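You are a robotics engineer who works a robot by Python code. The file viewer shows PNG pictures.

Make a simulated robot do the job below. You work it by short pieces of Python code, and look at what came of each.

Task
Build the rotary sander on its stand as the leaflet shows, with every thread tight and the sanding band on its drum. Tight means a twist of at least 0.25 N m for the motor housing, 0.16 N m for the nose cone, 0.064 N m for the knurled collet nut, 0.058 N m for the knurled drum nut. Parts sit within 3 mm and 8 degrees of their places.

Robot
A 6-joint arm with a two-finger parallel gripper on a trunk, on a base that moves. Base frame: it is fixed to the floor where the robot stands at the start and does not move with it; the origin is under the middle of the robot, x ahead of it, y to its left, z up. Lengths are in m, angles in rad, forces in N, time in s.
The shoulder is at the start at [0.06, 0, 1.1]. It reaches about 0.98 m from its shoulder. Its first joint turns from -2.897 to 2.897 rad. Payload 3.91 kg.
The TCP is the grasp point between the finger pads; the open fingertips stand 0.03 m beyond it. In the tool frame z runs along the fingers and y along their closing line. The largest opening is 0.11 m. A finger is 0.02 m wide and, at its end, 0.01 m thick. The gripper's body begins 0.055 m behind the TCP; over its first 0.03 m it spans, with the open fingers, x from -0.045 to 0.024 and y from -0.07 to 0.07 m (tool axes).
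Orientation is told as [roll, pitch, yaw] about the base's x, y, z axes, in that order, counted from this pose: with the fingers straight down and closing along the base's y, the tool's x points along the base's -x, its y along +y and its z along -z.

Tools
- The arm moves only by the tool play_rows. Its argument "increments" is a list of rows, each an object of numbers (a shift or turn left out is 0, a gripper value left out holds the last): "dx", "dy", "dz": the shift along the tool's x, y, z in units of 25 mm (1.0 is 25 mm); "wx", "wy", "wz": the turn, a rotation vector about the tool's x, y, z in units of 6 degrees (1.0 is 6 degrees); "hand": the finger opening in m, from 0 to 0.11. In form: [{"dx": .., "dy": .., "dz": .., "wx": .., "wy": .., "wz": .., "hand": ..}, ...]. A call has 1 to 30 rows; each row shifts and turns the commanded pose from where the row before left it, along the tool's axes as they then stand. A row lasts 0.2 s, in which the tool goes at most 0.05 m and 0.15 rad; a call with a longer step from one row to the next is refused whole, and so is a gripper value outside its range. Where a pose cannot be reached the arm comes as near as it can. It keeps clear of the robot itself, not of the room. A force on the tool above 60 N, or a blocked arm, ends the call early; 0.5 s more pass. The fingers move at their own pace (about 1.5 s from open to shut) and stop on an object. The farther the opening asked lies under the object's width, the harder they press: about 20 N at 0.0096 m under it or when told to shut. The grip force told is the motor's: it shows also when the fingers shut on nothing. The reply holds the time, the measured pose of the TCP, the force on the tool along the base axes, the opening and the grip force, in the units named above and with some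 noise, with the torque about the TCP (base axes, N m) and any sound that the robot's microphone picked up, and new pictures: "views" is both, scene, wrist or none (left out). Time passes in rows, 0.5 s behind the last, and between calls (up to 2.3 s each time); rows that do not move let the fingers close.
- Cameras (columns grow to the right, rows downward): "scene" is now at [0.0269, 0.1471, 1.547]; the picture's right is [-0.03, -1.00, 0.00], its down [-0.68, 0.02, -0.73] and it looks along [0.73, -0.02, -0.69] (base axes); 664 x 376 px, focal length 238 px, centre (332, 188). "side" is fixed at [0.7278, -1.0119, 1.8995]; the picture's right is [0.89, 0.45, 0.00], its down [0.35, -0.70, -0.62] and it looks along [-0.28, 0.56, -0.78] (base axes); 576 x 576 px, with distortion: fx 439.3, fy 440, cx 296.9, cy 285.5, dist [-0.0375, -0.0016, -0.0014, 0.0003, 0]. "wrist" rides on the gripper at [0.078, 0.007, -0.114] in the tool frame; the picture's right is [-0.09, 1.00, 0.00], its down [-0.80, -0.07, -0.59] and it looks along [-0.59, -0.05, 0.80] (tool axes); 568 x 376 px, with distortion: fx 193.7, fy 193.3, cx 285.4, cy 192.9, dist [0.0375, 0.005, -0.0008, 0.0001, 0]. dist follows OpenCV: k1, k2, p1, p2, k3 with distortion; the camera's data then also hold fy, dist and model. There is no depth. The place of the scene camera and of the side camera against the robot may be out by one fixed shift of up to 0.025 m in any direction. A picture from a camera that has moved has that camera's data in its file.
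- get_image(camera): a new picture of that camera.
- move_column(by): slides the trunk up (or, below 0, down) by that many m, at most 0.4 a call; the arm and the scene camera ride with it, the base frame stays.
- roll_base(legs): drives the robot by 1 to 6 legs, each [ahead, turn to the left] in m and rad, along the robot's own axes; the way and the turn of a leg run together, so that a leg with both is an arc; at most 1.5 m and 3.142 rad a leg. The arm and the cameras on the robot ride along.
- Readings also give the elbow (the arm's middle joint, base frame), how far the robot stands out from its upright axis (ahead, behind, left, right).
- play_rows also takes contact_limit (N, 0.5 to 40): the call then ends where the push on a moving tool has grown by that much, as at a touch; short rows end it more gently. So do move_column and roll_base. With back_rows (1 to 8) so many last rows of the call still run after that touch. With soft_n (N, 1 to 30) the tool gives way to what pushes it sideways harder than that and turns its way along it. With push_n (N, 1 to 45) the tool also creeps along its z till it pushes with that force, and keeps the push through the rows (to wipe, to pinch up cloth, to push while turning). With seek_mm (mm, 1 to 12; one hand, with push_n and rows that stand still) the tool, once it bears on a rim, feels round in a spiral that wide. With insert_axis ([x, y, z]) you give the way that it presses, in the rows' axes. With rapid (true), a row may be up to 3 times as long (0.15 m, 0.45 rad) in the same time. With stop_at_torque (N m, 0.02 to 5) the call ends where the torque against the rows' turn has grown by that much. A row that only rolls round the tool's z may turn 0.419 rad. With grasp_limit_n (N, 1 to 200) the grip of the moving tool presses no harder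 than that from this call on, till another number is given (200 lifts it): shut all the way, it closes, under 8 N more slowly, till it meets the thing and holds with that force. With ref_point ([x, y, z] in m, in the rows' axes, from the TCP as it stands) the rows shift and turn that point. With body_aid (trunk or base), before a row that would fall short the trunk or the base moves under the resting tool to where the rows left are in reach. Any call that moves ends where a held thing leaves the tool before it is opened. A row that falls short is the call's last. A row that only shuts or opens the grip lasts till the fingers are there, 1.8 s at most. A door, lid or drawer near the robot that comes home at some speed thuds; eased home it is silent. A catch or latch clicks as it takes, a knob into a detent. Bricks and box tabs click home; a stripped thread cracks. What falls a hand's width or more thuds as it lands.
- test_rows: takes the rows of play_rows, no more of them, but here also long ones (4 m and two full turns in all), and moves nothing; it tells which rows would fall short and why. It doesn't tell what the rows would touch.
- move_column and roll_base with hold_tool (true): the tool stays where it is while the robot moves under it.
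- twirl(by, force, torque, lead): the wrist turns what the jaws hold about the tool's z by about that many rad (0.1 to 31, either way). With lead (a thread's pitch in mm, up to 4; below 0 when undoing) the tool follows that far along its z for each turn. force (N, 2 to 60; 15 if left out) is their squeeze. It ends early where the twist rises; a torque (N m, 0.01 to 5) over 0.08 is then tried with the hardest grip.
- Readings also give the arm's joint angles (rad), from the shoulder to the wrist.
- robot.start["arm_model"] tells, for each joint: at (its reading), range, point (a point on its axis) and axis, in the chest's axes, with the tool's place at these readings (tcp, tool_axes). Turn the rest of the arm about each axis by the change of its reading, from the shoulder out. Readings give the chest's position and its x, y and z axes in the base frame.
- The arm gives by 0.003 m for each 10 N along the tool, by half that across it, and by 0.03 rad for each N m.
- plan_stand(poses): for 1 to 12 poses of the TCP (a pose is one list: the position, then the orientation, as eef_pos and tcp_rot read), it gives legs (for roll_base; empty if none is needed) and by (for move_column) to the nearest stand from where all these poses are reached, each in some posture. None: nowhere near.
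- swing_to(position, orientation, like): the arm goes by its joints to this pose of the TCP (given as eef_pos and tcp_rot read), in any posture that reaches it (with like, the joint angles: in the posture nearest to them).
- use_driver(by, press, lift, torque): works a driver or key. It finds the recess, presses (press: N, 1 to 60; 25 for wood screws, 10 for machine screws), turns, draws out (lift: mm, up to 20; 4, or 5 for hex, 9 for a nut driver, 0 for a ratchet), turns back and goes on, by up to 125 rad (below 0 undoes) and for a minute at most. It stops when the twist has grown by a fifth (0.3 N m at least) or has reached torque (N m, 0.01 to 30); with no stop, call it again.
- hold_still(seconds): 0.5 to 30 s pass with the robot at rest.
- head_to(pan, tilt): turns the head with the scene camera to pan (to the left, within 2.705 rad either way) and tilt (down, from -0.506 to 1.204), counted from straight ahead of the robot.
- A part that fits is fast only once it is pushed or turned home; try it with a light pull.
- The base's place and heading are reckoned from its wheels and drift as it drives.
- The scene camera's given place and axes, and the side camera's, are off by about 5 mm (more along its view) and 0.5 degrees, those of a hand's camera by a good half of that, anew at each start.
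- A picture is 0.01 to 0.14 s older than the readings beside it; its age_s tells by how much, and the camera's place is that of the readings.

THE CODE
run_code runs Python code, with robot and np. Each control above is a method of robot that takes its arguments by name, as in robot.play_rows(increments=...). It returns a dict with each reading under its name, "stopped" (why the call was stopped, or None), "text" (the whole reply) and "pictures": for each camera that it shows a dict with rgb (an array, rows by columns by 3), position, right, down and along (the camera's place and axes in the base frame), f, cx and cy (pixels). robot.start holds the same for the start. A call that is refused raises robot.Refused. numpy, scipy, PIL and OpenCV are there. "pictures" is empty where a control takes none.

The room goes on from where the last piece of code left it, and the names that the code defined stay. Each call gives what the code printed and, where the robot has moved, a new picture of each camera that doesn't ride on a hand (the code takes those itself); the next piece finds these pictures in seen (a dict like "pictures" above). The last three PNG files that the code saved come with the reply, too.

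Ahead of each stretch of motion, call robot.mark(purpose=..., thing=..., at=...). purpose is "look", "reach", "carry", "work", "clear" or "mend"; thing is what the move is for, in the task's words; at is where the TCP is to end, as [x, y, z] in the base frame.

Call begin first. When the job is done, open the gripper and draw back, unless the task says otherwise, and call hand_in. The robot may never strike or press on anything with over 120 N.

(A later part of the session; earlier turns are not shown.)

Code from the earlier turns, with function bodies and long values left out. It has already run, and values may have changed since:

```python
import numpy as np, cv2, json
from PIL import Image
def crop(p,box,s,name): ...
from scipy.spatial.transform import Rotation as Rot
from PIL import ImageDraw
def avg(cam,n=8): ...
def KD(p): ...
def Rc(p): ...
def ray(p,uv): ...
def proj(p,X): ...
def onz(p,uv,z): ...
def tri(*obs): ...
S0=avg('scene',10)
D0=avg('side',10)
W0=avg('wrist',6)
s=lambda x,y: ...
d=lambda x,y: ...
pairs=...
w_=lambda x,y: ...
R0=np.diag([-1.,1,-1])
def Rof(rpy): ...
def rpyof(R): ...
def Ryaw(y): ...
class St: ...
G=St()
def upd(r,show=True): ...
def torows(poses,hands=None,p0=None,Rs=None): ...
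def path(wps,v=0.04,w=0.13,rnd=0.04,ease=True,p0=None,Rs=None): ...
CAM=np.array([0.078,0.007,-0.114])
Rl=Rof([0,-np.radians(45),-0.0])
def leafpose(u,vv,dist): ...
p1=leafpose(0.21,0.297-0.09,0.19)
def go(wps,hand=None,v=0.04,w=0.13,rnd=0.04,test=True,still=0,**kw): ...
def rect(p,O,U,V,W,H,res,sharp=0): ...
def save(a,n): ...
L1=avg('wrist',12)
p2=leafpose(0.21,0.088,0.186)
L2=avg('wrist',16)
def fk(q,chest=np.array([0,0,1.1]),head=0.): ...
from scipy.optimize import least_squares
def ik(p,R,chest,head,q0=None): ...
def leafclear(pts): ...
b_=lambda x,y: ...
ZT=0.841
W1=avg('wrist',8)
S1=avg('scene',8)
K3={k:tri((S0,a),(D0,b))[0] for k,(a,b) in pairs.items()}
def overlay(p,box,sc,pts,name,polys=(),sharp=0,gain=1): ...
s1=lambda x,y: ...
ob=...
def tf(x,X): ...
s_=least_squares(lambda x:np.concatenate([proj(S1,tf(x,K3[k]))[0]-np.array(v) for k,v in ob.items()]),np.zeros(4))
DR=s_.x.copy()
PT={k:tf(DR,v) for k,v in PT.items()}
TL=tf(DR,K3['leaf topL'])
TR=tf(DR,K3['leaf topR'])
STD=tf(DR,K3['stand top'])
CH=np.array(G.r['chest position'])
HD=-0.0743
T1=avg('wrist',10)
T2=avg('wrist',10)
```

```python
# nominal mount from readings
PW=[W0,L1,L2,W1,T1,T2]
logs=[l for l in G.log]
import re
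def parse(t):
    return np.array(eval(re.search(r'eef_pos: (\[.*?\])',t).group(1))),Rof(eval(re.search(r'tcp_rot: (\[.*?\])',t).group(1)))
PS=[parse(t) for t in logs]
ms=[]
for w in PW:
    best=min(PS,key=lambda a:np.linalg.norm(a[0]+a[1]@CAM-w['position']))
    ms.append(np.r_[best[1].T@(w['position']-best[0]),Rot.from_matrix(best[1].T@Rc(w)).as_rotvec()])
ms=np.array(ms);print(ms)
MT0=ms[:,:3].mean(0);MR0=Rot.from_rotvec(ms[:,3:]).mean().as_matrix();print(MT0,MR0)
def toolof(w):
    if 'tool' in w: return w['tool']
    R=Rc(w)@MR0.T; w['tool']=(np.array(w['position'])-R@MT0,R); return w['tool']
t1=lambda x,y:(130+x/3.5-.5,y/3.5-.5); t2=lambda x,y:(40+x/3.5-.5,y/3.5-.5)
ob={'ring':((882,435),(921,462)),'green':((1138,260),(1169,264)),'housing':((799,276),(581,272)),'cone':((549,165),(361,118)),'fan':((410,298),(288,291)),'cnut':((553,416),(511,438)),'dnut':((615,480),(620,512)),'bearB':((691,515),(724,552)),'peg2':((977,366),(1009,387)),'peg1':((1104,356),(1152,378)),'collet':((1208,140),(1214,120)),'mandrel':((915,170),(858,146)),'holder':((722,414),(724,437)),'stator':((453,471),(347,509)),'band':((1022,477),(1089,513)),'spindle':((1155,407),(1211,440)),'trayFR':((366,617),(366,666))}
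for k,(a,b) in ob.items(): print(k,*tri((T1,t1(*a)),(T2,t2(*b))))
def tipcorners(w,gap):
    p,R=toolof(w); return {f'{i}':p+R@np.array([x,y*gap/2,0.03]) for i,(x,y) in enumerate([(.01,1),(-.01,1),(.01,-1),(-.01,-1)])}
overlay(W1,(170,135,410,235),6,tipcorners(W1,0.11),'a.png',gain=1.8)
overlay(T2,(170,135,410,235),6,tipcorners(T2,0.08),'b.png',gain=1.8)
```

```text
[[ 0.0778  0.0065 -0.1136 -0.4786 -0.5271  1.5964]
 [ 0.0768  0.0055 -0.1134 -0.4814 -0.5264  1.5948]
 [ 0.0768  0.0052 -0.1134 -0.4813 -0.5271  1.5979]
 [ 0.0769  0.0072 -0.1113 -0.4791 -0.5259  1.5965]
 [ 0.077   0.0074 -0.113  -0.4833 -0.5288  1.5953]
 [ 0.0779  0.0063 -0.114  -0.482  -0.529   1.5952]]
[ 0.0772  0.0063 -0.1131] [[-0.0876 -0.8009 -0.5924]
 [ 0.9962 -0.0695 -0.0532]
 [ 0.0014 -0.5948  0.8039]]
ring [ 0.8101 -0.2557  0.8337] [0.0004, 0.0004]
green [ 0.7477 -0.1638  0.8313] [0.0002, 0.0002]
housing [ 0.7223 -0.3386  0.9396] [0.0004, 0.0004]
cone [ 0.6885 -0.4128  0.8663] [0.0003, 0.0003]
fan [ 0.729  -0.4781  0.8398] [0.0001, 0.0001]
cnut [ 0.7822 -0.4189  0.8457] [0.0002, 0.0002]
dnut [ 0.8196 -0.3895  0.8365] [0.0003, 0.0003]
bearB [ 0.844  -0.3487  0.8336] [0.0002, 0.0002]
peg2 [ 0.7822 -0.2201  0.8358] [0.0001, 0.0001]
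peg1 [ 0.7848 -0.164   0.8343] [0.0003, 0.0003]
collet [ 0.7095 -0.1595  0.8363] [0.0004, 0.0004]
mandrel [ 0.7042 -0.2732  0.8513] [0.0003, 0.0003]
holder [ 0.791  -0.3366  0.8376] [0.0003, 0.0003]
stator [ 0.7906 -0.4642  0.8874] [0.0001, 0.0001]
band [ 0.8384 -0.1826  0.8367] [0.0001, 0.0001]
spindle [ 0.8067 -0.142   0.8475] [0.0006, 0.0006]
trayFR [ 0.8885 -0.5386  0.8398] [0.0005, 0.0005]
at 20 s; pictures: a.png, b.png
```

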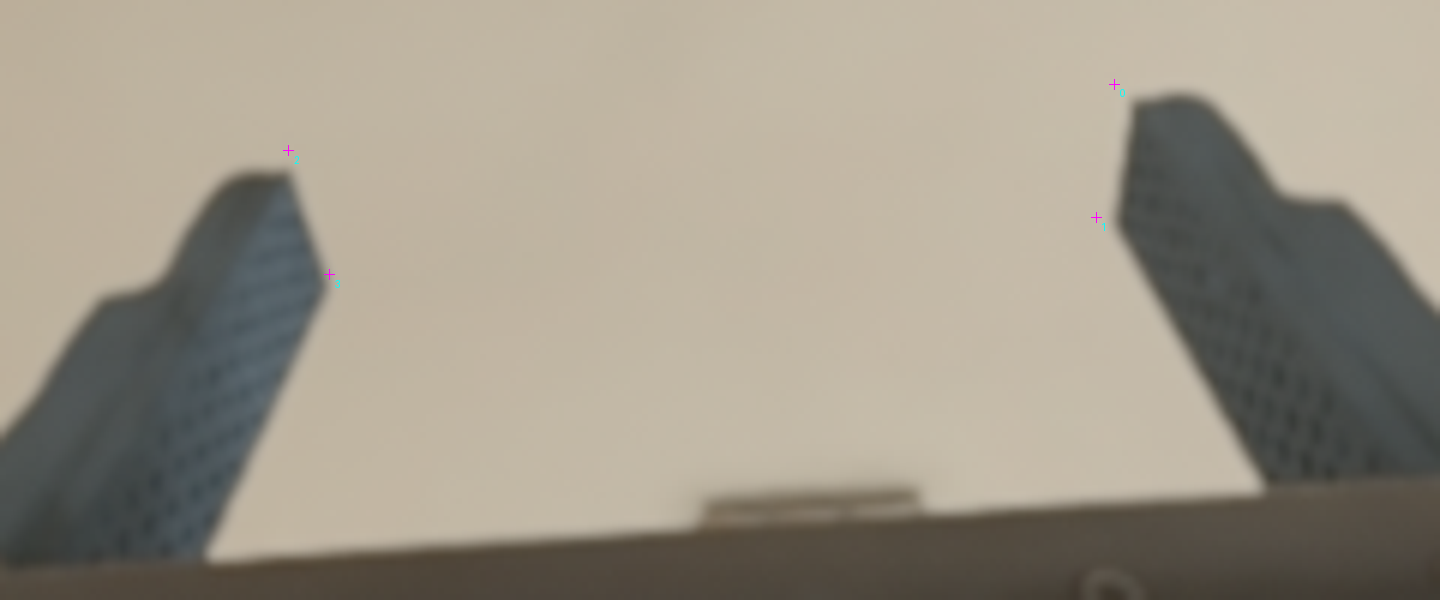

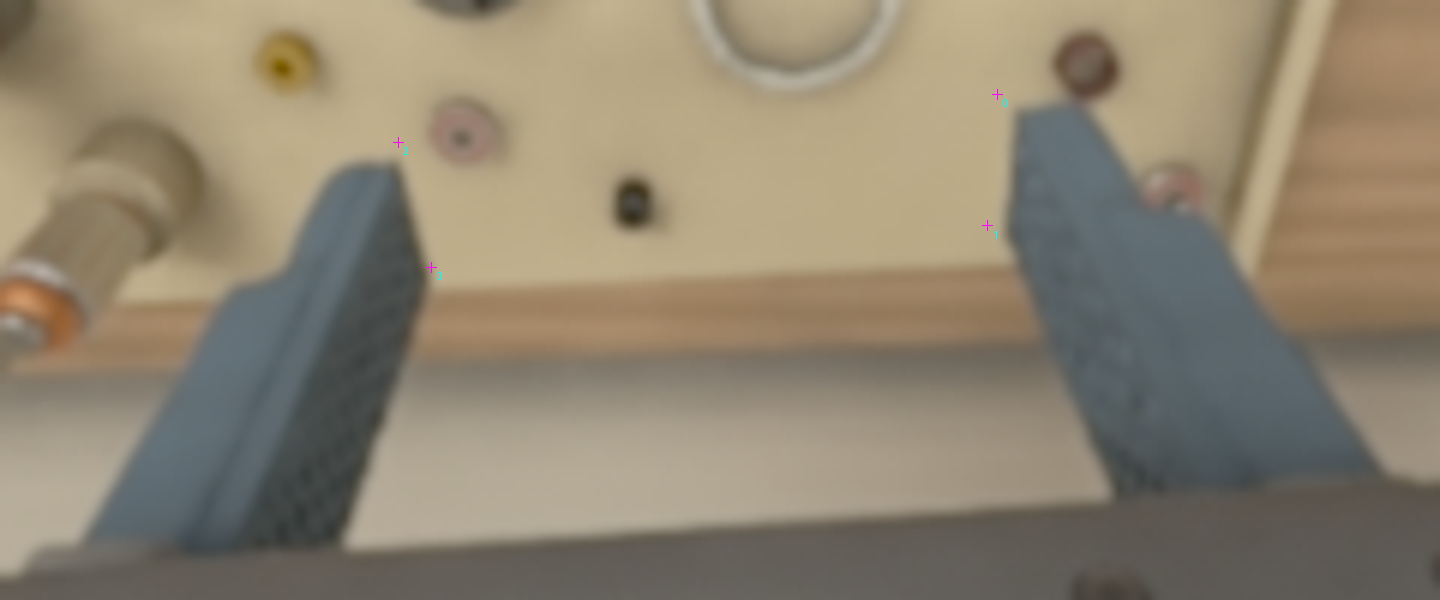

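```python
def parsef(t,key): return np.array(eval(re.search(key+r': (\[.*\])',t).group(1)))
MT0=np.array([0.078,0.007,-0.114])
for w in PW: w.pop('tool',None)
for name,w in zip('W0 L1 L2 W1 T1 T2'.split(),PW):
    i=int(np.argmin([np.linalg.norm(a[0]+a[1]@CAM-w['position']) for a in PS])); t=logs[i]
    ax=parsef(t,'chest axes'); q=parsef(t,'joint angles'); a,B,_=fk(q,parsef(t,'chest position'),np.arctan2(ax[1,0],ax[0,0]))
    p,R=toolof(w)
    print(name,'eef',PS[i][0],'cam',p,'fk',a,'| eef-fk',(PS[i][0]-a)*1e3,'cam-fk',(p-a)*1e3)
    print('    rot eef',rpyof(PS[i][1]),'cam',rpyof(R),'fk',rpyof(B))
print(p1,p2)
r=robot.get_image(camera='wrist'); print({k:v for k,v in r.items() if k!='pictures'})
for i in range(3): print(robot.get_image(camera='wrist')['pictures']['wrist']['position'])
```

```text
W0 eef [ 0.2814 -0.3798  1.089 ] cam [ 0.2814 -0.3805  1.0885] fk [ 0.2793 -0.3795  1.0884] | eef-fk [ 2.1332 -0.3447  0.5585] cam-fk [ 2.165  -0.9948  0.0833]
    rot eef [ 0.001 -0.002  0.   ] cam [-0.0001 -0.0003 -0.0005] fk [ 0.0001  0.0001 -0.0001]
L1 eef [ 0.4475 -0.3172  0.9885] cam [ 0.4488 -0.3186  0.9888] fk [ 0.4466 -0.3174  0.9893] | eef-fk [ 0.8622  0.2112 -0.7865] cam-fk [ 2.1369 -1.1468 -0.4372]
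    rot eef [-0.001 -0.779 -0.003] cam [-0.002  -0.7787 -0.001 ] fk [-0.0027 -0.7793 -0.0038]
L2 eef [ 0.5146 -0.3184  1.0915] cam [ 0.5159 -0.3202  1.0919] fk [ 0.5135 -0.3185  1.0925] | eef-fk [ 1.0729  0.0515 -1.0232] cam-fk [ 2.3355 -1.735  -0.6398]
    rot eef [-0.002 -0.788  0.007] cam [ 0.0006 -0.7879  0.0048] fk [-0.0018 -0.7892  0.0042]
W1 eef [ 0.6092 -0.5745  1.1772] cam [ 0.6118 -0.5746  1.1757] fk [ 0.6558 -0.4985  1.1777] | eef-fk [-46.6161 -76.0322  -0.4866] cam-fk [-43.9692 -76.0867  -1.9377]
    rot eef [-0.001 -0.789 -0.071] cam [-0.001  -0.7869 -0.0712] fk [-0.0042 -0.7902  0.0795]
T1 eef [ 0.7658 -0.4206  1.0709] cam [ 0.7671 -0.4201  1.0701] fk [ 0.787  -0.323   1.0702] | eef-fk [-21.2474 -97.6352   0.7055] cam-fk [-19.9435 -97.1796  -0.0749]
    rot eef [-0.003  0.005 -0.001] cam [-0.0026  0.0026 -0.0006] fk [-0.0014  0.0038  0.1466]
T2 eef [ 0.7853 -0.2794  1.0087] cam [ 0.7856 -0.2801  1.0088] fk [ 0.7867 -0.1813  1.0098] | eef-fk [ -1.3784 -98.1464  -1.0749] cam-fk [ -1.0505 -98.8728  -0.9343]
    rot eef [ 0.005 -0.003 -0.002] cam [ 0.0044 -0.0047 -0.0017] fk [ 0.003  -0.0062  0.1475]
[ 0.4497 -0.3163  0.99  ] [ 0.5136 -0.3195  1.0904]
{'stopped': None, 'text': 'taken', 'taken': ''}
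[ 0.7071 -0.2735  1.1225]
[ 0.7071 -0.2735  1.1225]
[ 0.7071 -0.2735  1.1225]
at 20 s; pictures: none, as the robot has not moved
```

```python
def fkr(t):
    ax=parsef(t,'chest axes'); q=parsef(t,'joint angles'); a,B,_=fk(q,np.zeros(3),0); return ax.T@a+parsef(t,'chest position'),ax.T@B
def H(p,R): M=np.eye(4);M[:3,:3]=R;M[:3,3]=p;return M
idx={}
for name,w in zip('W0 L1 L2 W1 T1 T2'.split(),PW):
    i=int(np.argmin([np.linalg.norm(a[0]+a[1]@CAM-w['position']) for a in PS])); t=logs[i]; idx[name]=i
    a,B=fkr(t); p,R=toolof(w)
    print(name,'eef-fk',(PS[i][0]-a)*1e3,'cam-fk',(p-a)*1e3,'rot eef-fk',(rpyof(PS[i][1])-rpyof(B))*1e3,'cam-fk',(rpyof(R)-rpyof(B))*1e3)
for a,b,tg in [('W0','L1',(p1,Rl)),('L1','L2',(p2,Rl)),('W1','T1',([0.765,-0.42,1.07],Ryaw(0))),('T1','T2',([0.785,-0.28,1.01],Ryaw(0)))]:
    D=np.linalg.inv(H(*PS[idx[a]]))@H(*tg)
    if a in('W0','W1'): C=H(*fkr(logs[idx[a]]))
    C=C@D; F=H(*fkr(logs[idx[b]])); C2=H(*fkr(logs[idx[a]]))@D
    print(b,'fk-chain',(F[:3,3]-C[:3,3])*1e3,(rpyof(F[:3,:3])-rpyof(C[:3,:3]))*1e3,' fk-fresh',(F[:3,3]-C2[:3,3])*1e3,(rpyof(F[:3,:3])-rpyof(C2[:3,:3]))*1e3)
```

```text
W0 eef-fk [ 2.1332 -0.3447  0.5585] cam-fk [ 2.165  -0.9948  0.0833] rot eef-fk [ 0.9011 -2.1154  0.08  ] cam-fk [-0.2131 -0.424  -0.3949]
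L1 eef-fk [ 0.8209  0.1107 -0.6652] cam-fk [ 2.0956 -1.2474 -0.3159] rot eef-fk [1.5484 0.1319 0.6908] cam-fk [0.5615 0.4035 2.7203]
L2 eef-fk [ 1.0092 -0.0514 -1.0232] cam-fk [ 2.2717 -1.8379 -0.6398] rot eef-fk [-0.2199  1.2011  2.5812] cam-fk [2.3699 1.2833 0.3385]
W1 eef-fk [ 0.5609  0.331  -0.3322] cam-fk [ 3.2078  0.2765 -1.7833] rot eef-fk [ 3.1809  0.8791 -2.0029] cam-fk [ 3.2231  3.0086 -2.2229]
T1 eef-fk [ 1.2251 -0.2435  0.6548] cam-fk [ 2.529   0.2121 -0.1256] rot eef-fk [-1.71    1.3329  0.3175] cam-fk [-1.3374 -1.1087  0.7392]
T2 eef-fk [ 0.2457  0.7011 -0.9412] cam-fk [ 0.5736 -0.0254 -0.8006] rot eef-fk [ 1.9615  2.9693 -1.5266] cam-fk [ 1.3791  1.2368 -1.184 ]
L1 fk-chain [-0.7089 -1.2836  0.1798] [-1.2768  4.1504 -4.5082]  fk-fresh [-0.7089 -1.2836  0.1798] [-1.2768  4.1504 -4.5082]
L2 fk-chain [ 0.5143 -0.3052  1.3737] [-1.4885  0.4788  0.586 ]  fk-fresh [0.8112 1.2428 1.4656] [-0.2213 -3.6743  5.0953]
T1 fk-chain [0.0259 0.2686 0.1534] [ 1.006   4.3876 -1.0629]  fk-fresh [0.0259 0.2686 0.1534] [ 1.006   4.3876 -1.0629]
T2 fk-chain [ 1.0629 -0.1262  0.2388] [ 2.3402 -0.2481 -1.2153]  fk-fresh [ 1.1521 -0.4472  0.0305] [ 1.3299 -4.6347 -0.1473]
at 20 s; pictures: none, as the robot has not moved
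```

```python
from scipy.ndimage import map_coordinates, gaussian_filter1d
G.C=C.copy()
g=W1['rgbf']
for row in (190,195,200): print(np.round(g[row,356:378,1]))
for col in (260,300): print(np.round(g[214:230,col,1]))
from scipy.special import erf
for gam in (1,1.5,2.2):
    out=[]
    for col in range(235,280,4):
        y=np.arange(216,229); v=(g[216:229,col,1]/255)**gam
        f=lambda x:(x[0]+x[1]*.5*(1+erf((y-x[2])/x[3]/2**.5)))
        s_=least_squares(lambda x:np.abs(f(x))**(1/gam)-v**(1/gam),[v[0],v[-1]-v[0],223,1.2]); out.append((s_.x[2],s_.x[3],255*np.std(s_.fun)))
    print(gam,np.mean(out,0))
```

```text
[145. 145. 146. 146. 146. 146. 147. 146. 134. 101.  59.  32.  28.  30.  30.  31.  31.  30.  31.  31.  30.  27.]
[145. 145. 145. 145. 146. 146. 146. 146. 146. 146. 144. 128.  94.  54.  32.  30.  30.  30.  31.  28.  26.  28.]
[146. 146. 146. 145. 146. 146. 145. 145. 145. 145. 146. 146. 146. 144. 126.  90.  51.  31.  27.  26.  27.  24.]
[142. 142. 143. 143. 143. 143. 144. 144. 143. 130.  94.  52.  29.  26.  26.  26.]
[136. 126. 104.  79.  59.  52.  55.  54.  41.  31.  29.  29.  29.  30.  29.  28.]
1 [224.4126   0.9658   0.5426]
1.5 [224.2001   0.9251   0.4518]
2.2 [223.9631   0.8859   0.4896]
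at 20 s; pictures: none, as the robot has not moved
```

```python
KW,DW=KD(W0)
def pj(c):
    c=np.atleast_2d(c); x=c[:,0]/c[:,2];y=c[:,1]/c[:,2]; r2=x*x+y*y; k=1+DW[0]*r2+DW[1]*r2*r2
    return np.c_[KW[0,0]*(x*k+2*DW[2]*x*y+DW[3]*(r2+2*x*x))+KW[0,2],KW[1,1]*(y*k+DW[2]*(r2+2*y*y)+2*DW[3]*x*y)+KW[1,2]]
G.dm=np.zeros(6)
def mount(dm=None):
    dm=G.dm if dm is None else dm
    return MT0+dm[:3],Rot.from_rotvec(dm[3:]).as_matrix()@MR0
def pjt(X,dm=None):
    t,R=mount(dm); return pj((np.atleast_2d(X)-t)@R)
def lin(w):
    if 'lin' not in w: w['lin']=(w['rgbf']/255.)**1.6
    return w['lin']
def edges(w,uv,nrm,rng=2.5,pol=0,minc=0.004):
    L=lin(w); ts=np.arange(-rng-1.5,rng+1.51,0.1); out=[];st=[]
    xy=uv[:,None,:]+ts[None,:,None]*nrm[:,None,:]
    if 'spl' not in w:
        from scipy.ndimage import spline_filter
        w['spl']=[spline_filter(L[...,c].astype(float)) for c in range(3)]
    v=np.stack([map_coordinates(w['spl'][c],[xy[...,1],xy[...,0]],order=3,prefilter=False,mode='nearest') for c in range(3)],-1)
    gr=gaussian_filter1d(v,3,axis=1,order=1,mode='nearest')*10
    if isinstance(pol,(list,tuple,np.ndarray)): m=gr@np.array(pol,float)/np.linalg.norm(pol)
    else: m=np.linalg.norm(gr,axis=2) if pol==0 else pol*gr.sum(2)/3**.5
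    m2=m.copy(); m2[:,:15]=-9; m2[:,-15:]=-9; k=m2.argmax(1); i=np.arange(len(uv))
    a,b,c=m[i,k-1],m[i,k],m[i,k+1]; den=a-2*b+c
    off=ts[k]+0.1*np.where(den<0,0.5*(a-c)/np.where(den<0,den,-1),0)
    ok=(k>15)&(k<len(ts)-16)&(b>minc)
    return uv+off[:,None]*nrm,ok,b
def nrmof(u,u2):
    t=u2-u; t/=np.linalg.norm(t,axis=1)[:,None]; return np.c_[t[:,1],-t[:,0]]
def fingercurves(gap,f):
    # f: dy (pad offset), half width, tip z
    out=[]
    for sg in(1,-1):
        y=sg*(gap/2+f[0]); hw=0.01+f[1]; zt=0.03+f[2]
        out.append((np.linspace([.006,y,zt],[-.006,y,zt],8),np.array([1.,0,0])))
        out.append((np.linspace([-hw,y,zt-.006],[-hw,y,zt-.06],16),np.array([0,0,1.])))
        out.append((np.linspace([hw,y+sg*.002,zt],[hw,y+sg*.005,zt],3),np.array([0,1.,0])))
    return np.vstack([a for a,b in out]),np.vstack([np.tile(b,(len(a),1)) for a,b in out])
FD=[(W1,0.1101),(T2,0.08),(T1,0.1101)]
x=np.zeros(9)
for it in range(3):
    obs=[]
    for w,gp in FD:
        X,Tn=fingercurves(gp,x[6:]); u=pjt(X,x[:6]); n=nrmof(u,pjt(X+Tn*1e-4,x[:6])); e,ok,b=edges(w,u,n,4 if it==0 else 1.5,minc=0.03); obs.append((e,n,ok))
    def res(x):
        o=[]
        for (w,gp),(e,n,ok) in zip(FD,obs):
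            X,_=fingercurves(gp,x[6:]); o.append((((pjt(X,x[:6])-e)*n).sum(1)*ok)/0.2)
        return np.r_[np.concatenate(o),x[:3]/0.003,x[3:6]/0.005,x[6]/0.001,x[7]/0.0005,x[8]/0.0003]
    s_=least_squares(res,x,loss='soft_l1',x_scale=1e-3); x=s_.x; print(x*1e3,np.std(s_.fun[:-9])*.2)
print(np.sqrt(np.diag(np.linalg.inv(s_.jac.T@s_.jac)))*1e3)
print(np.round(s_.fun[:-9].reshape(len(FD),-1)*.2,1))
```

```text
[ 1.407  -2.0568  2.169  -3.0444 -4.8249  1.1179  0.9574 -0.3099 -0.0176] 0.10318421424009601
[ 1.131  -1.913   2.0165 -2.8117 -3.1642  2.4943  0.9724 -0.2641 -0.0168] 0.10524316189146482
[ 1.1156 -1.9028  2.0399 -2.7523 -3.1424  2.5195  0.9644 -0.2623 -0.0169] 0.10527953653701064
[0.3363 0.2192 0.473  0.9542 2.2403 1.0359 0.1173 0.0521 0.2999]
[[ 0.2  0.  -0.   0.1 -0.  -0.1  0.   0.1  0.1  0.1  0.   0.1  0.1  0.1  0.1  0.  -0.   0.  -0.1  0.  -0.   0.2  0.   0.   0.2  0.1 -0.2 -0.  -0.1 -0.1  0.
  -0.  -0.   0.1  0.  -0.1 -0.1 -0.   0.   0.   0.   0.   0.1  0.   0.1  0.1 -0.1  0.1 -0.1  0.   0.   0.2  0.  -0.1]
 [ 0.1 -0.1 -0.1  0.1  0.2  0.2  0.1 -0.2  0.2 -0.1  0.   0.1 -0.2 -0.1 -0.  -0.  -0.2 -0.1  0.  -0.2  0.1  0.  -0.   0.   0.1  0.  -0.2  0.  -0.   0.  -0.
  -0.  -0.1 -0.1 -0.2 -0.1  0.   0.   0.1 -0.1  0.1  0.1  0.1 -0.1 -0.1  0.  -0.   0.1 -0.1 -0.  -0.   0.2  0.1 -0.1]
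 [ 0.2 -0.1 -0.1  0.  -0.1 -0.2 -0.  -0.1  0.   0.1 -0.  -0.1  0.  -0.1 -0.1 -0.  -0.1  0.  -0.1  0.  -0.1  0.2  0.  -0.   0.2  0.1 -0.3  0.   0.1 -0.1  0.
   0.   0.1  0.1  0.  -0.1 -0.1 -0.  -0.   0.1 -0.  -0.   0.1 -0.   0.1  0.1 -0.1  0.2 -0.1  0.   0.   0.1 -0.2 -0.3]]
at 20 s; pictures: none, as the robot has not moved
```

```python
def rotmean(Rs,wt=None): return Rot.from_matrix(np.array(Rs)).mean(wt).as_matrix()
G.fkb=np.array([1.0,0.1,-0.3])*1e-3; G.cb=np.array([1.1,-0.7,-0.3])*1e-3
def fuse(t,w=None):
    pe,Re=parse(t); pf,Rf=fkr(t); ps=[pe,pf+G.fkb]; Rs=[Re,Rf@Rot.from_rotvec(G.fkr).as_matrix() if False else Rot.from_rotvec([1.1e-3,0.7e-3,0]).as_matrix()@Rf]; wt=[1,1.5]
    if w is not None:
        pc,Rcam=toolof(w); ps.append(pc-G.cb); Rs.append(Rcam); wt.append(0.7)
    return np.average(ps,0,wt),rotmean(Rs,wt)
G.shots={}
def setcam(w):
    t,R=mount(); p,Q=w['T']; w['position']=p+Q@t; M=Q@R; w['right'],w['down'],w['along']=M[:,0],M[:,1],M[:,2]
def adopt(w,t,name,C=None):
    toolof(w); w['text']=t; w['T']=fuse(t,w); w['T0']=w['T']; w['gap']=float(re.search(r'finger_gap: ([-\d.]+)',t).group(1)); w['C']=C; setcam(w); G.shots[name]=w; return w
for n,w in zip('W1 T1 T2'.split(),(W1,T1,T2)): adopt(w,logs[idx[n]],n)
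def shot(name,n=8):
    w=adopt(avg('wrist',n),G.r['text'],name,G.C.copy()); G.w=w
    print(name,'pose',w['T'][0],rpyof(w['T'][1]),'minus cmd',(w['T'][0]-G.C[:3,3])*1e3,(rpyof(G.C[:3,:3].T@w['T'][1]@R0.T@R0@R0))*1e3 if False else Rot.from_matrix(w['T'][1]@G.C[:3,:3].T).as_rotvec()*1e3)
    return w
def resync():
    G.C=H(*fuse(G.r['text']))
def play(poses,hands=None,test=False,show=True,**kw):
    rows=torows(poses,hands,G.C[:3,3],G.C[:3,:3])
    if test:
        t=robot.test_rows(increments=rows)['text']
        if not t.startswith('every row is in reach'): print('TEST:',t); raise RuntimeError('out of reach')
    r=upd(robot.play_rows(increments=rows,**kw),show=show)
    if r['stopped'] or 'push_n' in kw or 'soft_n' in kw: resync()
    else: G.C=H(*poses[-1])
    return r
def go(wps,hand=None,v=0.04,w=0.13,rnd=0.04,test=True,still=0,ease=True,**kw):
    ps=path(wps,v,w,rnd,ease,G.C[:3,3],G.C[:3,:3]); ps+= [ps[-1]]*still
    for i in range(0,len(ps),30):
        ch=ps[i:i+30]; r=play(ch,[hand]*len(ch),test=test,show=(i+30>=len(ps)),**kw)
        if r['stopped']: return r
    return r
for k,(a,b) in ob.items():
    X,e=tri((T1,t1(*a)),(T2,t2(*b))); PT[k]=X; print(k,X,e)
go([([PT['ring'][0],PT['ring'][1],0.90],Ryaw(0))],hand=0.072)
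T3=shot('T3')
overlay(T3,(130,0,530,220),3.7,PT,'a.png',sharp=1)
```

```text
ring [ 0.8093 -0.2553  0.8337] [0.0003, 0.0003]
green [ 0.7468 -0.1632  0.8314] [0.0004, 0.0004]
housing [ 0.7215 -0.3383  0.9393] [0.0002, 0.0002]
cone [ 0.6875 -0.4127  0.8658] [0.0004, 0.0004]
fan [ 0.7281 -0.4781  0.8393] [0.0008, 0.0008]
cnut [ 0.7815 -0.4188  0.8452] [0.0005, 0.0005]
dnut [ 0.819  -0.3892  0.836 ] [0.0005, 0.0005]
bearB [ 0.8433 -0.3483  0.8332] [0.0005, 0.0005]
peg2 [ 0.7814 -0.2197  0.8359] [0.0008, 0.0008]
peg1 [ 0.7839 -0.1637  0.8348] [0.0009, 0.0009]
collet [ 0.7086 -0.1587  0.8359] [0.0003, 0.0003]
mandrel [ 0.7033 -0.2727  0.8509] [0.0004, 0.0004]
holder [ 0.7903 -0.3362  0.8373] [0.0005, 0.0005]
stator [ 0.79   -0.4642  0.8868] [0.0008, 0.0008]
band [ 0.8373 -0.1824  0.8373] [0.0007, 0.0007]
spindle [ 0.8056 -0.142   0.8484] [0.0012, 0.0012]
trayFR [ 0.8881 -0.5388  0.8389] [0.0004, 0.0004]
t 21.0 p [ 0.811  -0.2537  0.9   ] rpy [0.003, 0.0, 0.0] F [0.4, -0.3, -0.4] T [0.01, -0.01, 0.0] gap 0.0722 grip 0.0 q [-0.026, 1.026, 0.0, 1.403, 0.005, 0.712, -0.051]  
   >> joints allow a turn about the tool's z of: [2.967, -2.967]
T3 pose [ 0.8114 -0.2538  0.8998] [ 0.0042  0.0001 -0.0008] minus cmd [ 2.1489  1.549  -0.2054] [ 4.1884  0.0817 -0.7674]
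at 21 s; pictures: scene, side, a.png
```

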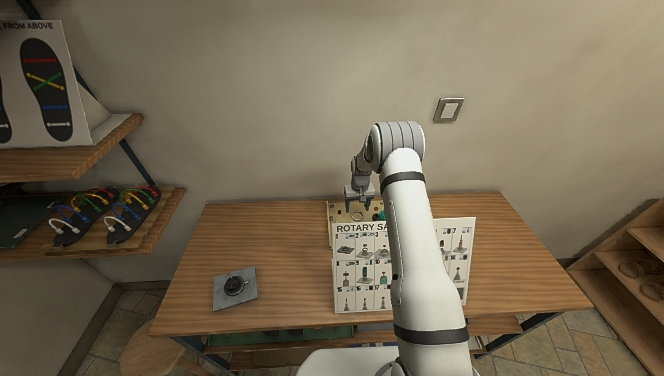

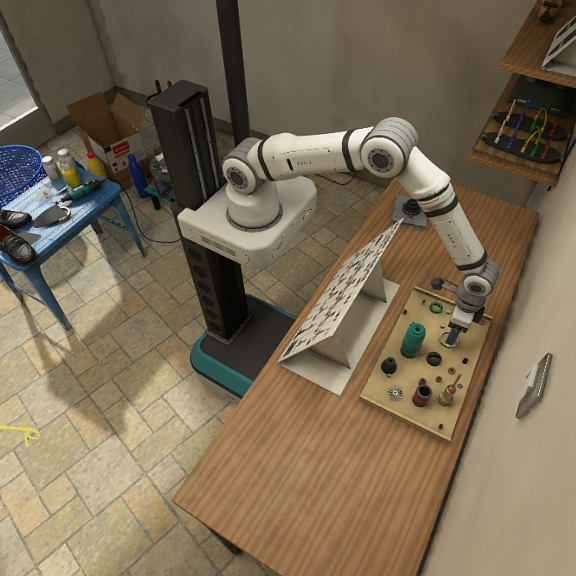

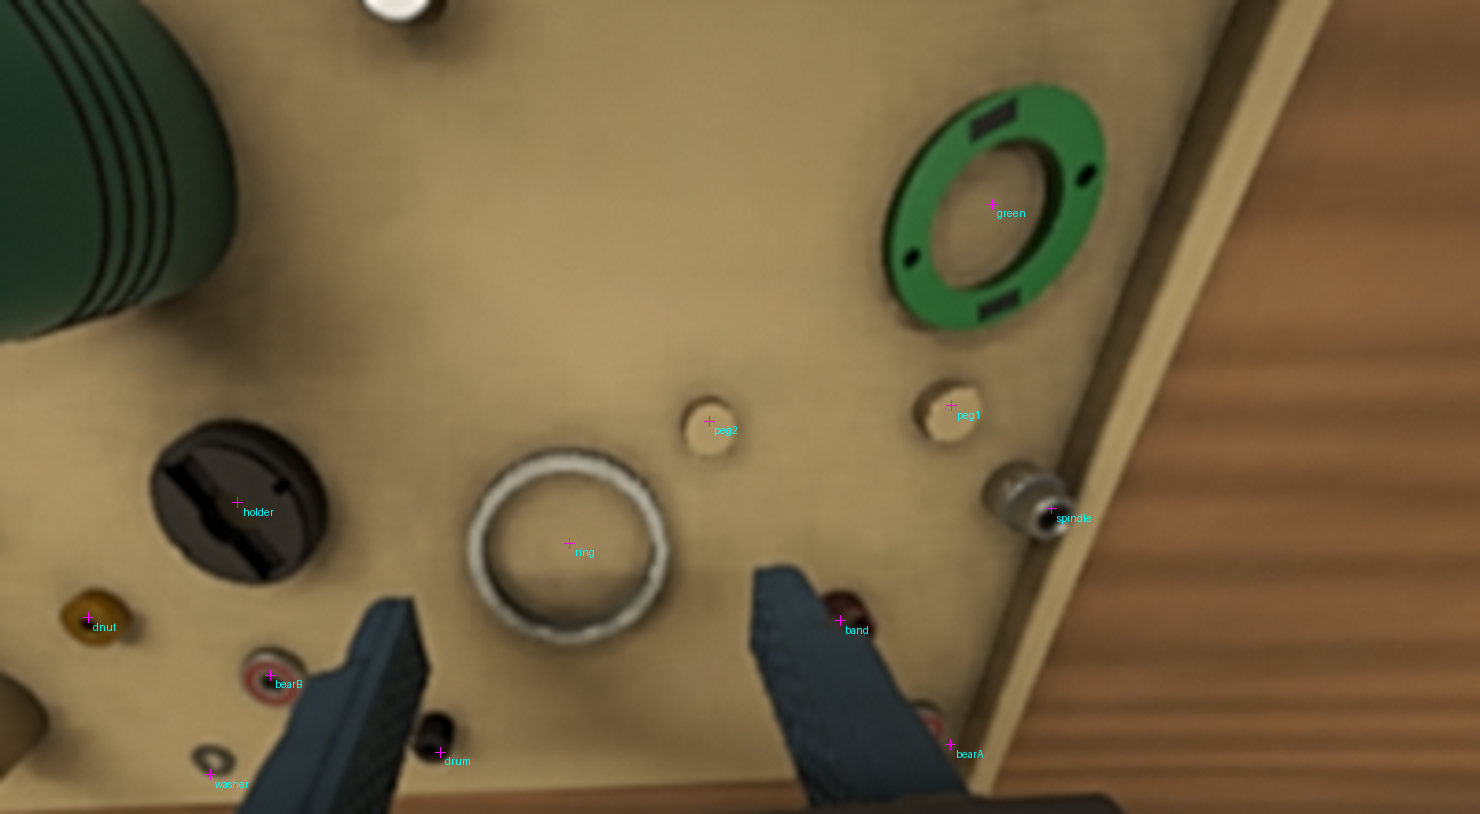

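```python
def pjw(w,X,dT=None,dm=None):
    p,R=w['T']
    if dT is not None:
        p,R=w['T0']; p=p+dT[:3]; R=Rot.from_rotvec(dT[3:]).as_matrix()@R
    return pjt((np.atleast_2d(X)-p)@R,dm)
def fingermask(w,u,marg=2.0):
    gp=w['gap']; ok=np.ones(len(u),bool)
    for sg in(1,-1):
        for (z0,z1,th) in((0.03,-0.06,0.0105),(0.008,-0.06,0.02)):
            B=np.array([[x,sg*(gp/2+0.001+y),z] for x in(-.01,.01) for y in(0,th) for z in(z0,z1)])
            hull=cv2.convexHull(pjt(B).astype(np.float32))
            ok&=np.array([cv2.pointPolygonTest(hull,(float(a),float(b)),True)<-marg for a,b in u])
    ok&=(u[:,1]>3)&(u[:,0]>3)&(u[:,0]<564)&(u[:,1]<224-(u[:,0]-250)*0.047-3)
    return ok
def ev(e,P): return eval(e,{'np':np,'cos':np.cos,'sin':np.sin},P) if isinstance(e,str) else e
def circ(P,sp,a):
    x,y,z,r=[ev(e,P) for e in sp[:4]]
    return np.c_[x+r*np.cos(a),y+r*np.sin(a),np.full(len(a),z)]
def arcang(w,P,sp,tool=False):
    x,y,z,r=[ev(e,P) for e in sp[:4]]; cam=mount()[0] if tool else w['position']; az=np.arctan2(cam[1]-y,cam[0]-x); arc=sp[4]
    px=r*194/np.linalg.norm(cam-[x,y,z])
    rg={'all':[(0,360)],'near':[(-65,65)],'far':[(110,250)]}.get(arc,None) if isinstance(arc,str) else arc
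    return np.concatenate([az+np.radians(np.linspace(a,b,max(3,int(np.radians(b-a)*px/1.3)),endpoint=(b-a<360))) for a,b in rg])
def cfit(views,P0,specs,prior={},freepose=False,freemount=False,its=(2.5,1.5,1.0),tool=False,quiet=False,sig=0.2):
    """spec: (x,y,z,r,arc,pol[,views]) ; prior: name->sigma (0 = fixed). tool=True: coordinates in the tool frame"""
    names=[k for k in P0 if prior.get(k,1)!=0]; n=len(names); nv=len(views)
    x=np.r_[[P0[k] for k in names],np.zeros(6*nv if freepose else 0),G.dm if freemount else []]
    def un(x):
        P=dict(P0);P.update(zip(names,x[:n])); dT=x[n:n+6*nv].reshape(-1,6) if freepose else [None]*nv; return P,dT,(x[-6:] if freemount else None)
    pr=lambda w,X,d,dm:(pjt(X,dm) if tool else pjw(w,X,d,dm))
    for rng in its:
        P,dT,dm=un(x); ob=[]
        for i,w in enumerate(views):
            for sp in specs:
                if len(sp)>6 and not any(w is v for v in sp[6]): continue
                a=arcang(w,P,sp,tool); u=pr(w,circ(P,sp,a),dT[i],dm); nr=nrmof(u,pr(w,circ(P,sp,a+1e-3),dT[i],dm))
                nr*=np.sign(((u-pr(w,np.array([ev(e,P) for e in sp[:3]]),dT[i],dm))*nr).sum(1))[:,None]
                e,ok,b=edges(w,u,nr,rng,sp[5]); ok&=fingermask(w,e)
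                if ok.any(): ob.append((i,sp,a[ok],e[ok],nr[ok]))
        def res(x):
            P,dT,dm=un(x)
            o=np.concatenate([((pr(views[i],circ(P,sp,a),dT[i],dm)-e)*nr).sum(1)/sig for i,sp,a,e,nr in ob])
            o=np.sign(o)*np.sqrt(2*np.log1p(o*o/2))*0.6
            pri=[(P[k]-P0[k])/prior.get(k,0.01) for k in names]
            if freepose: pri+=list((np.array(dT)/np.array([4e-4]*3+[1.2e-3]*3)).ravel())
            if freemount: pri+=list(G.dmL@(dm-G.dm0))
            return np.r_[o,pri]
        s_=least_squares(res,x,x_scale=1e-3,diff_step=None,max_nfev=40); x=s_.x
    P,dT,dm=un(x); sd=np.sqrt(np.diag(np.linalg.pinv(s_.jac.T@s_.jac)))
    rr=np.concatenate([((pr(views[i],circ(P,sp,a),dT[i],dm)-e)*nr).sum(1) for i,sp,a,e,nr in ob])
    if not quiet:
        print('fit n',len(rr),'mad px',round(1.48*np.median(np.abs(rr)),3),' '.join(f'{k}={P[k]*1e3:.2f}({sd[j]*1e3:.2f})' for j,k in enumerate(names)))
        if freepose: print('dT',np.array(dT)*1e3)
        if freemount: print('dm',dm*1e3,sd[-6:]*1e3)
    G.fit=dict(P=P,dT=dT,dm=dm,ob=ob,views=views,tool=tool,specs=specs)
    return P
def commit():
    f=G.fit
    if f['dm'] is not None: G.dm=np.array(f['dm'])
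    for w,dd in zip(f['views'],f['dT']):
        if dd is not None: w['T']=(w['T0'][0]+dd[:3],Rot.from_rotvec(dd[3:]).as_matrix()@w['T0'][1])
    for w in G.shots.values(): setcam(w)
def zoom(w,c,half=30,sc=12,gain=1.4,sharp=1.0,pts=(),dots=(),auto=False):
    hx,hy=(half,half) if np.isscalar(half) else half
    x0,y0=int(round(c[0]-hx)),int(round(c[1]-hy)); src=w['rgbf']
    if sharp: src=src+sharp*(src-cv2.GaussianBlur(src,(0,0),1.2))
    M=np.array([[sc,0,(.5-x0)*sc-.5],[0,sc,(.5-y0)*sc-.5]],np.float32)
    a=np.clip(cv2.warpAffine(src.astype(np.float32),M,(int(2*hx*sc),int(2*hy*sc)),flags=cv2.INTER_CUBIC),0,255)
    top=np.percentile(a,auto) if auto else 255
    im=Image.fromarray((255*np.clip(a/top,0,1)**(1/gain)).astype(np.uint8)); dr=ImageDraw.Draw(im)
    for u in dots:
        x,y=(u[0]+.5-x0)*sc,(u[1]+.5-y0)*sc; dr.ellipse([x-1.2,y-1.2,x+1.2,y+1.2],fill=(0,255,255))
    for u in pts:
        x,y=(u[0]+.5-x0)*sc,(u[1]+.5-y0)*sc; dr.ellipse([x-1,y-1,x+1,y+1],fill=(255,0,255))
    dr.text((3,3),f'x0={x0} y0={y0} sc={sc}',fill=(255,255,0)); return im
def tile(ims,name,cols=None):
    cols=cols or len(ims); W=max(i.width for i in ims);Hh=max(i.height for i in ims); o=Image.new('RGB',(W*cols,Hh*((len(ims)+cols-1)//cols)))
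    for k,i in enumerate(ims): o.paste(i,(k%cols*W,k//cols*Hh))
    o.save(name)
def showfit(i,X,**kw):
    f=G.fit; w=f['views'][i]; pr=(lambda X:pjt(X,f['dm'])) if f['tool'] else (lambda X:pjw(w,X,f['dT'][i],f['dm']))
    pts=[u for j,sp,a,e,nr in f['ob'] if j==i for u in pr(circ(f['P'],sp,a))]; dots=[u for j,sp,a,e,nr in f['ob'] if j==i for u in e]
    return zoom(w,pr(X)[0],pts=pts,dots=dots,**kw)
G.dm0=x[:6].copy(); G.dm=x[:6].copy(); FING=x[6:].copy()
X_,Tn=None,None
def fingerfit(FD,x0):
    x=x0.copy()
    for it in range(2):
        obs=[]
        for w,gp in FD:
            X,Tn=fingercurves(gp,x[6:]); u=pjt(X,x[:6]); n=nrmof(u,pjt(X+Tn*1e-4,x[:6])); e,ok,b=edges(w,u,n,1.5,minc=0.03); obs.append((e,n,ok))
        def res(x):
            o=[(((pjt(fingercurves(gp,x[6:])[0],x[:6])-e)*n).sum(1)*ok)/0.25 for (w,gp),(e,n,ok) in zip(FD,obs)]
            return np.r_[np.concatenate(o),x[:3]/0.003,x[3:6]/0.005,x[6]/0.001,x[7]/0.0005,x[8]/0.0003]
        s_=least_squares(res,x,loss='soft_l1',x_scale=1e-3); x=s_.x
    Cv=np.linalg.inv(s_.jac.T@s_.jac); print('finger fit',x*1e3,np.sqrt(np.diag(Cv))*1e3)
    G.dm0=x[:6].copy(); G.dmL=np.linalg.cholesky(np.linalg.inv(Cv[:6,:6])).T; return x
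XF=fingerfit(FD+[(T3,0.072)],x); G.dm=XF[:6].copy()
for w in G.shots.values(): setcam(w)
tile([zoom(w,pjw(w,PT[k])[0],h,int(240/h),gain=g_) for k,hs,g_ in(('ring',(24,24,34),1.2),('holder',(20,20,30),2.2)) for w,h in zip((T1,T2,T3),hs)],'a.png',3)
```

```text
finger fit [ 0.9929 -1.84    2.2591 -2.5761 -3.2086  2.8329  0.8845 -0.2672 -0.0181] [0.3468 0.2195 0.454  0.9735 2.4654 1.0673 0.0952 0.0542 0.3001]
at 21 s; pictures: a.png
```

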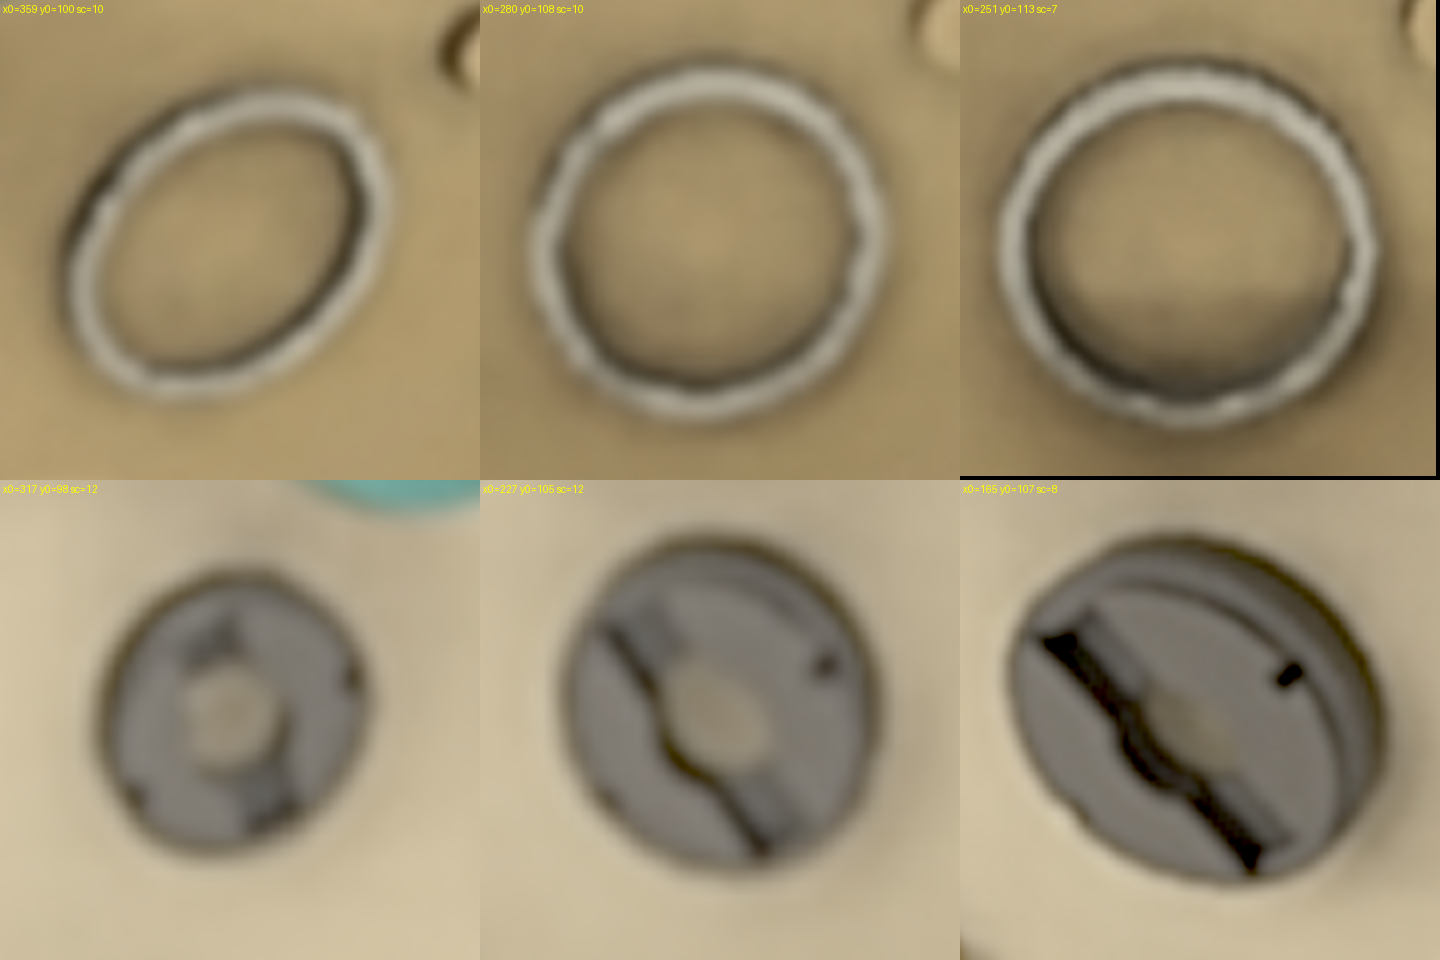

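```python
GRN=np.array([-1.,0.55,0]) # rises into green
P0=dict(rx=.8093,ry=-.2553,rz=.8335,ro=.0265,ri=.0215, gx=.7475,gy=-.1632,gz=.8325,go=.0205,gi=.012,gb=.828, hx=.7903,hy=-.3362,hz=.838,hb=.828,hr=.0205)
specs=[('rx','ry','rz','ro','all',[0.3,-0.2,-1]),('rx','ry','rz','ri','all',[-0.3,0.2,1]),
('gx','gy','gz','go','far',[1,0,0.2]),('gx','gy','gz','gi','near',[-1,0,-0.2]),('gx','gy','gb','go','near',[1,0,0.2]),('gx','gy','gb','gi','far',[-1,0,-0.2]),
('hx','hy','hz','hr','far',1),('hx','hy','hb','hr','near',1)]
P=cfit([T1,T2,T3],P0,specs,prior=dict(gb=.003,hb=.003),freepose=True,freemount=True,its=(3,2,1.2,1.2))
tile([showfit(i,[P[a+'x'],P[a+'y'],P[a+'z']],half=h,sc=int(240/h)) for a,hs in(('r',(24,24,34)),('g',(24,24,40)),('h',(20,20,30))) for i,h in enumerate(hs)],'a.png',3)
```

```text
fit n 854 mad px 0.148 rx=810.59(0.46) ry=-257.59(0.31) rz=835.98(0.78) ro=25.76(0.07) ri=22.41(0.07) gx=748.48(0.43) gy=-166.31(0.55) gz=834.78(1.05) go=19.34(0.11) gi=11.79(0.08) gb=828.27(1.05) hx=790.52(0.44) hy=-337.07(0.30) hz=840.10(0.80) hb=827.32(0.84) hr=19.02(0.12)
dT [[ 0.1474  0.1914  0.1347  0.5965 -0.1989  0.383 ]
 [ 0.1244 -0.0774  0.1569 -0.103  -0.0531 -0.1843]
 [-0.2754 -0.1051 -0.2952  0.0132 -0.169  -0.39  ]]
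dm [ 1.2164 -1.876   2.3921 -2.7813 -4.9826  2.7282] [0.2814 0.1977 0.4298 0.8786 1.8603 0.9819]
at 21 s; pictures: a.png
```

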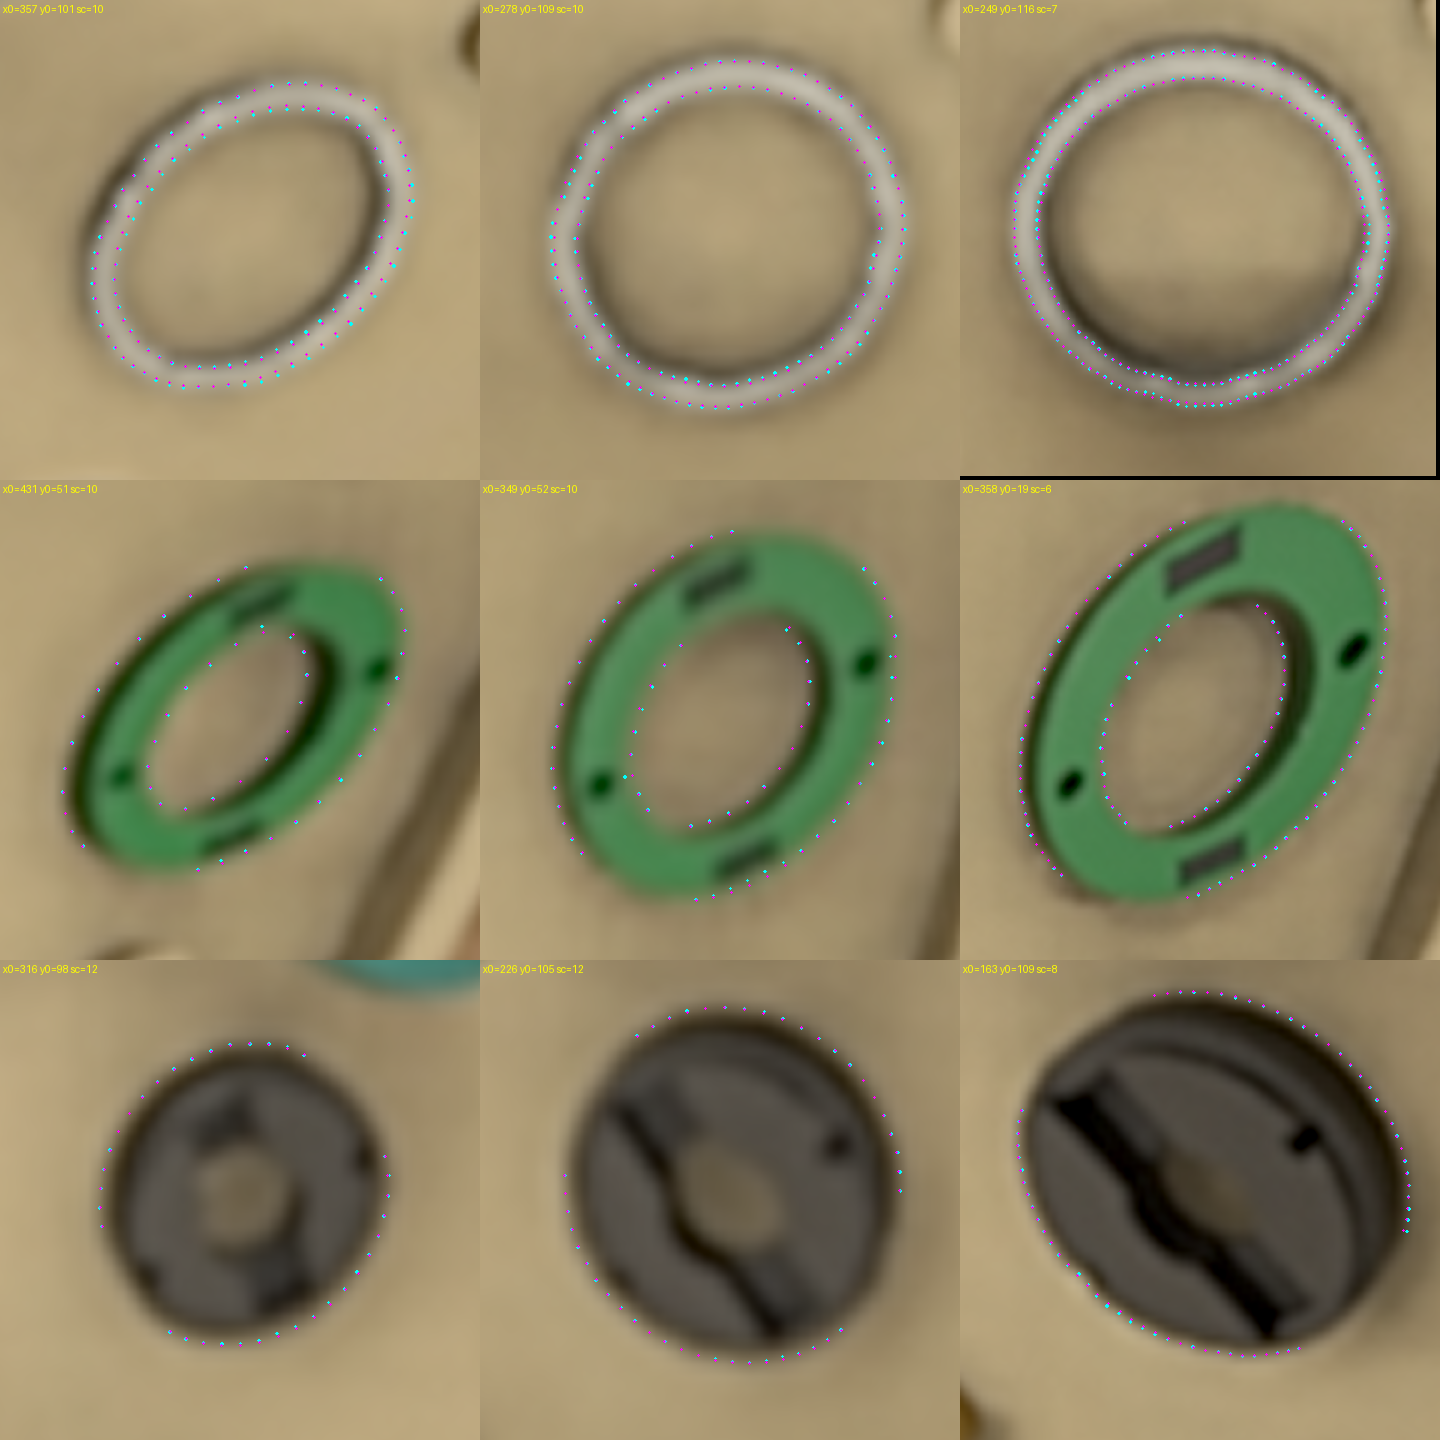

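```python
commit(); FP=dict(P)
def offs(w=None):
    w=w or G.w; return w['T'][0]-w['C'][:3,3], w['T'][1]@w['C'][:3,:3].T
def cor(p,R,w=None):
    dp,dR=offs(w); return np.array(p,float)-dp, dR.T@R
def down(dist,step=0.001,limit=2.0,still=0,**kw):
    n=int(np.ceil(abs(dist)/step)); p=G.C[:3,3].copy(); R=G.C[:3,:3].copy()
    ps=[(p-[0,0,dist*(i+1)/n],R) for i in range(n)]; ps+=[ps[-1]]*still
    return play(ps,contact_limit=limit,**kw)
go([cor([P['rx'],P['ry'],0.875],Ryaw(0)),cor([P['rx'],P['ry'],0.8615],Ryaw(0))],hand=0.066,v=0.025)
print(fuse(G.r['text'])[0],G.C[:3,3])
Cb=G.C.copy()
r=down(0.006,0.0007,1.5,still=2)
print(r['text'])
T4=shot('T4')
tile([zoom(T4,(285,165),(70,45),9,gain=1.5)],'a.png')
```

```text
t 22.0 p [ 0.8099 -0.2572  0.8623] rpy [-0.006, 0.002, -0.001] F [-0.7, 0.4, 0.6] T [-0.01, -0.04, 0.01] gap 0.0661 grip 0.0 q [-0.023, 1.094, 0.0, 1.381, -0.007, 0.668, -0.044]  
   >> joints allow a turn about the tool's z of: [2.967, -2.967]
[ 0.8099 -0.2572  0.8624] [ 0.8087 -0.259   0.862 ]
t 24.0 p [ 0.8092 -0.2579  0.8587] rpy [-0.004, 0.002, -0.001] F [-0.1, -0.7, 1.3] T [0.04, 0.03, 0.01] gap 0.0661 grip 0.0 q [-0.021, 1.103, 0.0, 1.377, -0.005, 0.663, -0.047] STOP stopped in row 8: the force on the tool changed by as much as was asked; the commanded pose now lies on the row's line, as far along as the tool got
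   >> joints allow a turn about the tool's z of: [2.967, -2.967] | stopped in row 8: the force on the tool changed by as much as was asked; the commanded pose now lies on the row's line, as far along as the tool got
time: 24.0
eef_pos: [0.8092, -0.2579, 0.8587]
tcp_rot: [-0.004, 0.002, -0.001]
wrist_force: [-0.1, -0.7, 1.3]
ft_torque: [0.04, 0.03, 0.01]
finger_gap: 0.0661
grip_force: 0.0
joint angles: [-0.021, 1.103, 0.0, 1.377, -0.005, 0.663, -0.047]
elbow: [0.5553, -0.2456, 1.3319]
joints allow a turn about the tool's z of: [2.967, -2.967]
trunk travel left (down, up): [-0.61, 0.0]
robot x, y, heading: [0.1195, -0.2193, -0.075]
stands out: [0.739, 0.26, 0.263, 0.263]
chest position: [0.1188, -0.2197, 1.185]
chest axes: [[0.9973, -0.0739, -0.0001], [0.0739, 0.9973, 0.0], [0.0001, 0.0, 1.0]]
head pan, tilt: [-0.028, 0.754]
stopped in row 8: the force on the tool changed by as much as was asked; the commanded pose now lies on the row's line, as far along as the tool got
T4 pose [ 0.8096 -0.258   0.8579] [-0.0028  0.0021 -0.0018] minus cmd [ 0.0924  0.0778 -0.2966] [-0.0172  0.0342 -0.1197]
at 24 s; pictures: scene, side, a.png
```

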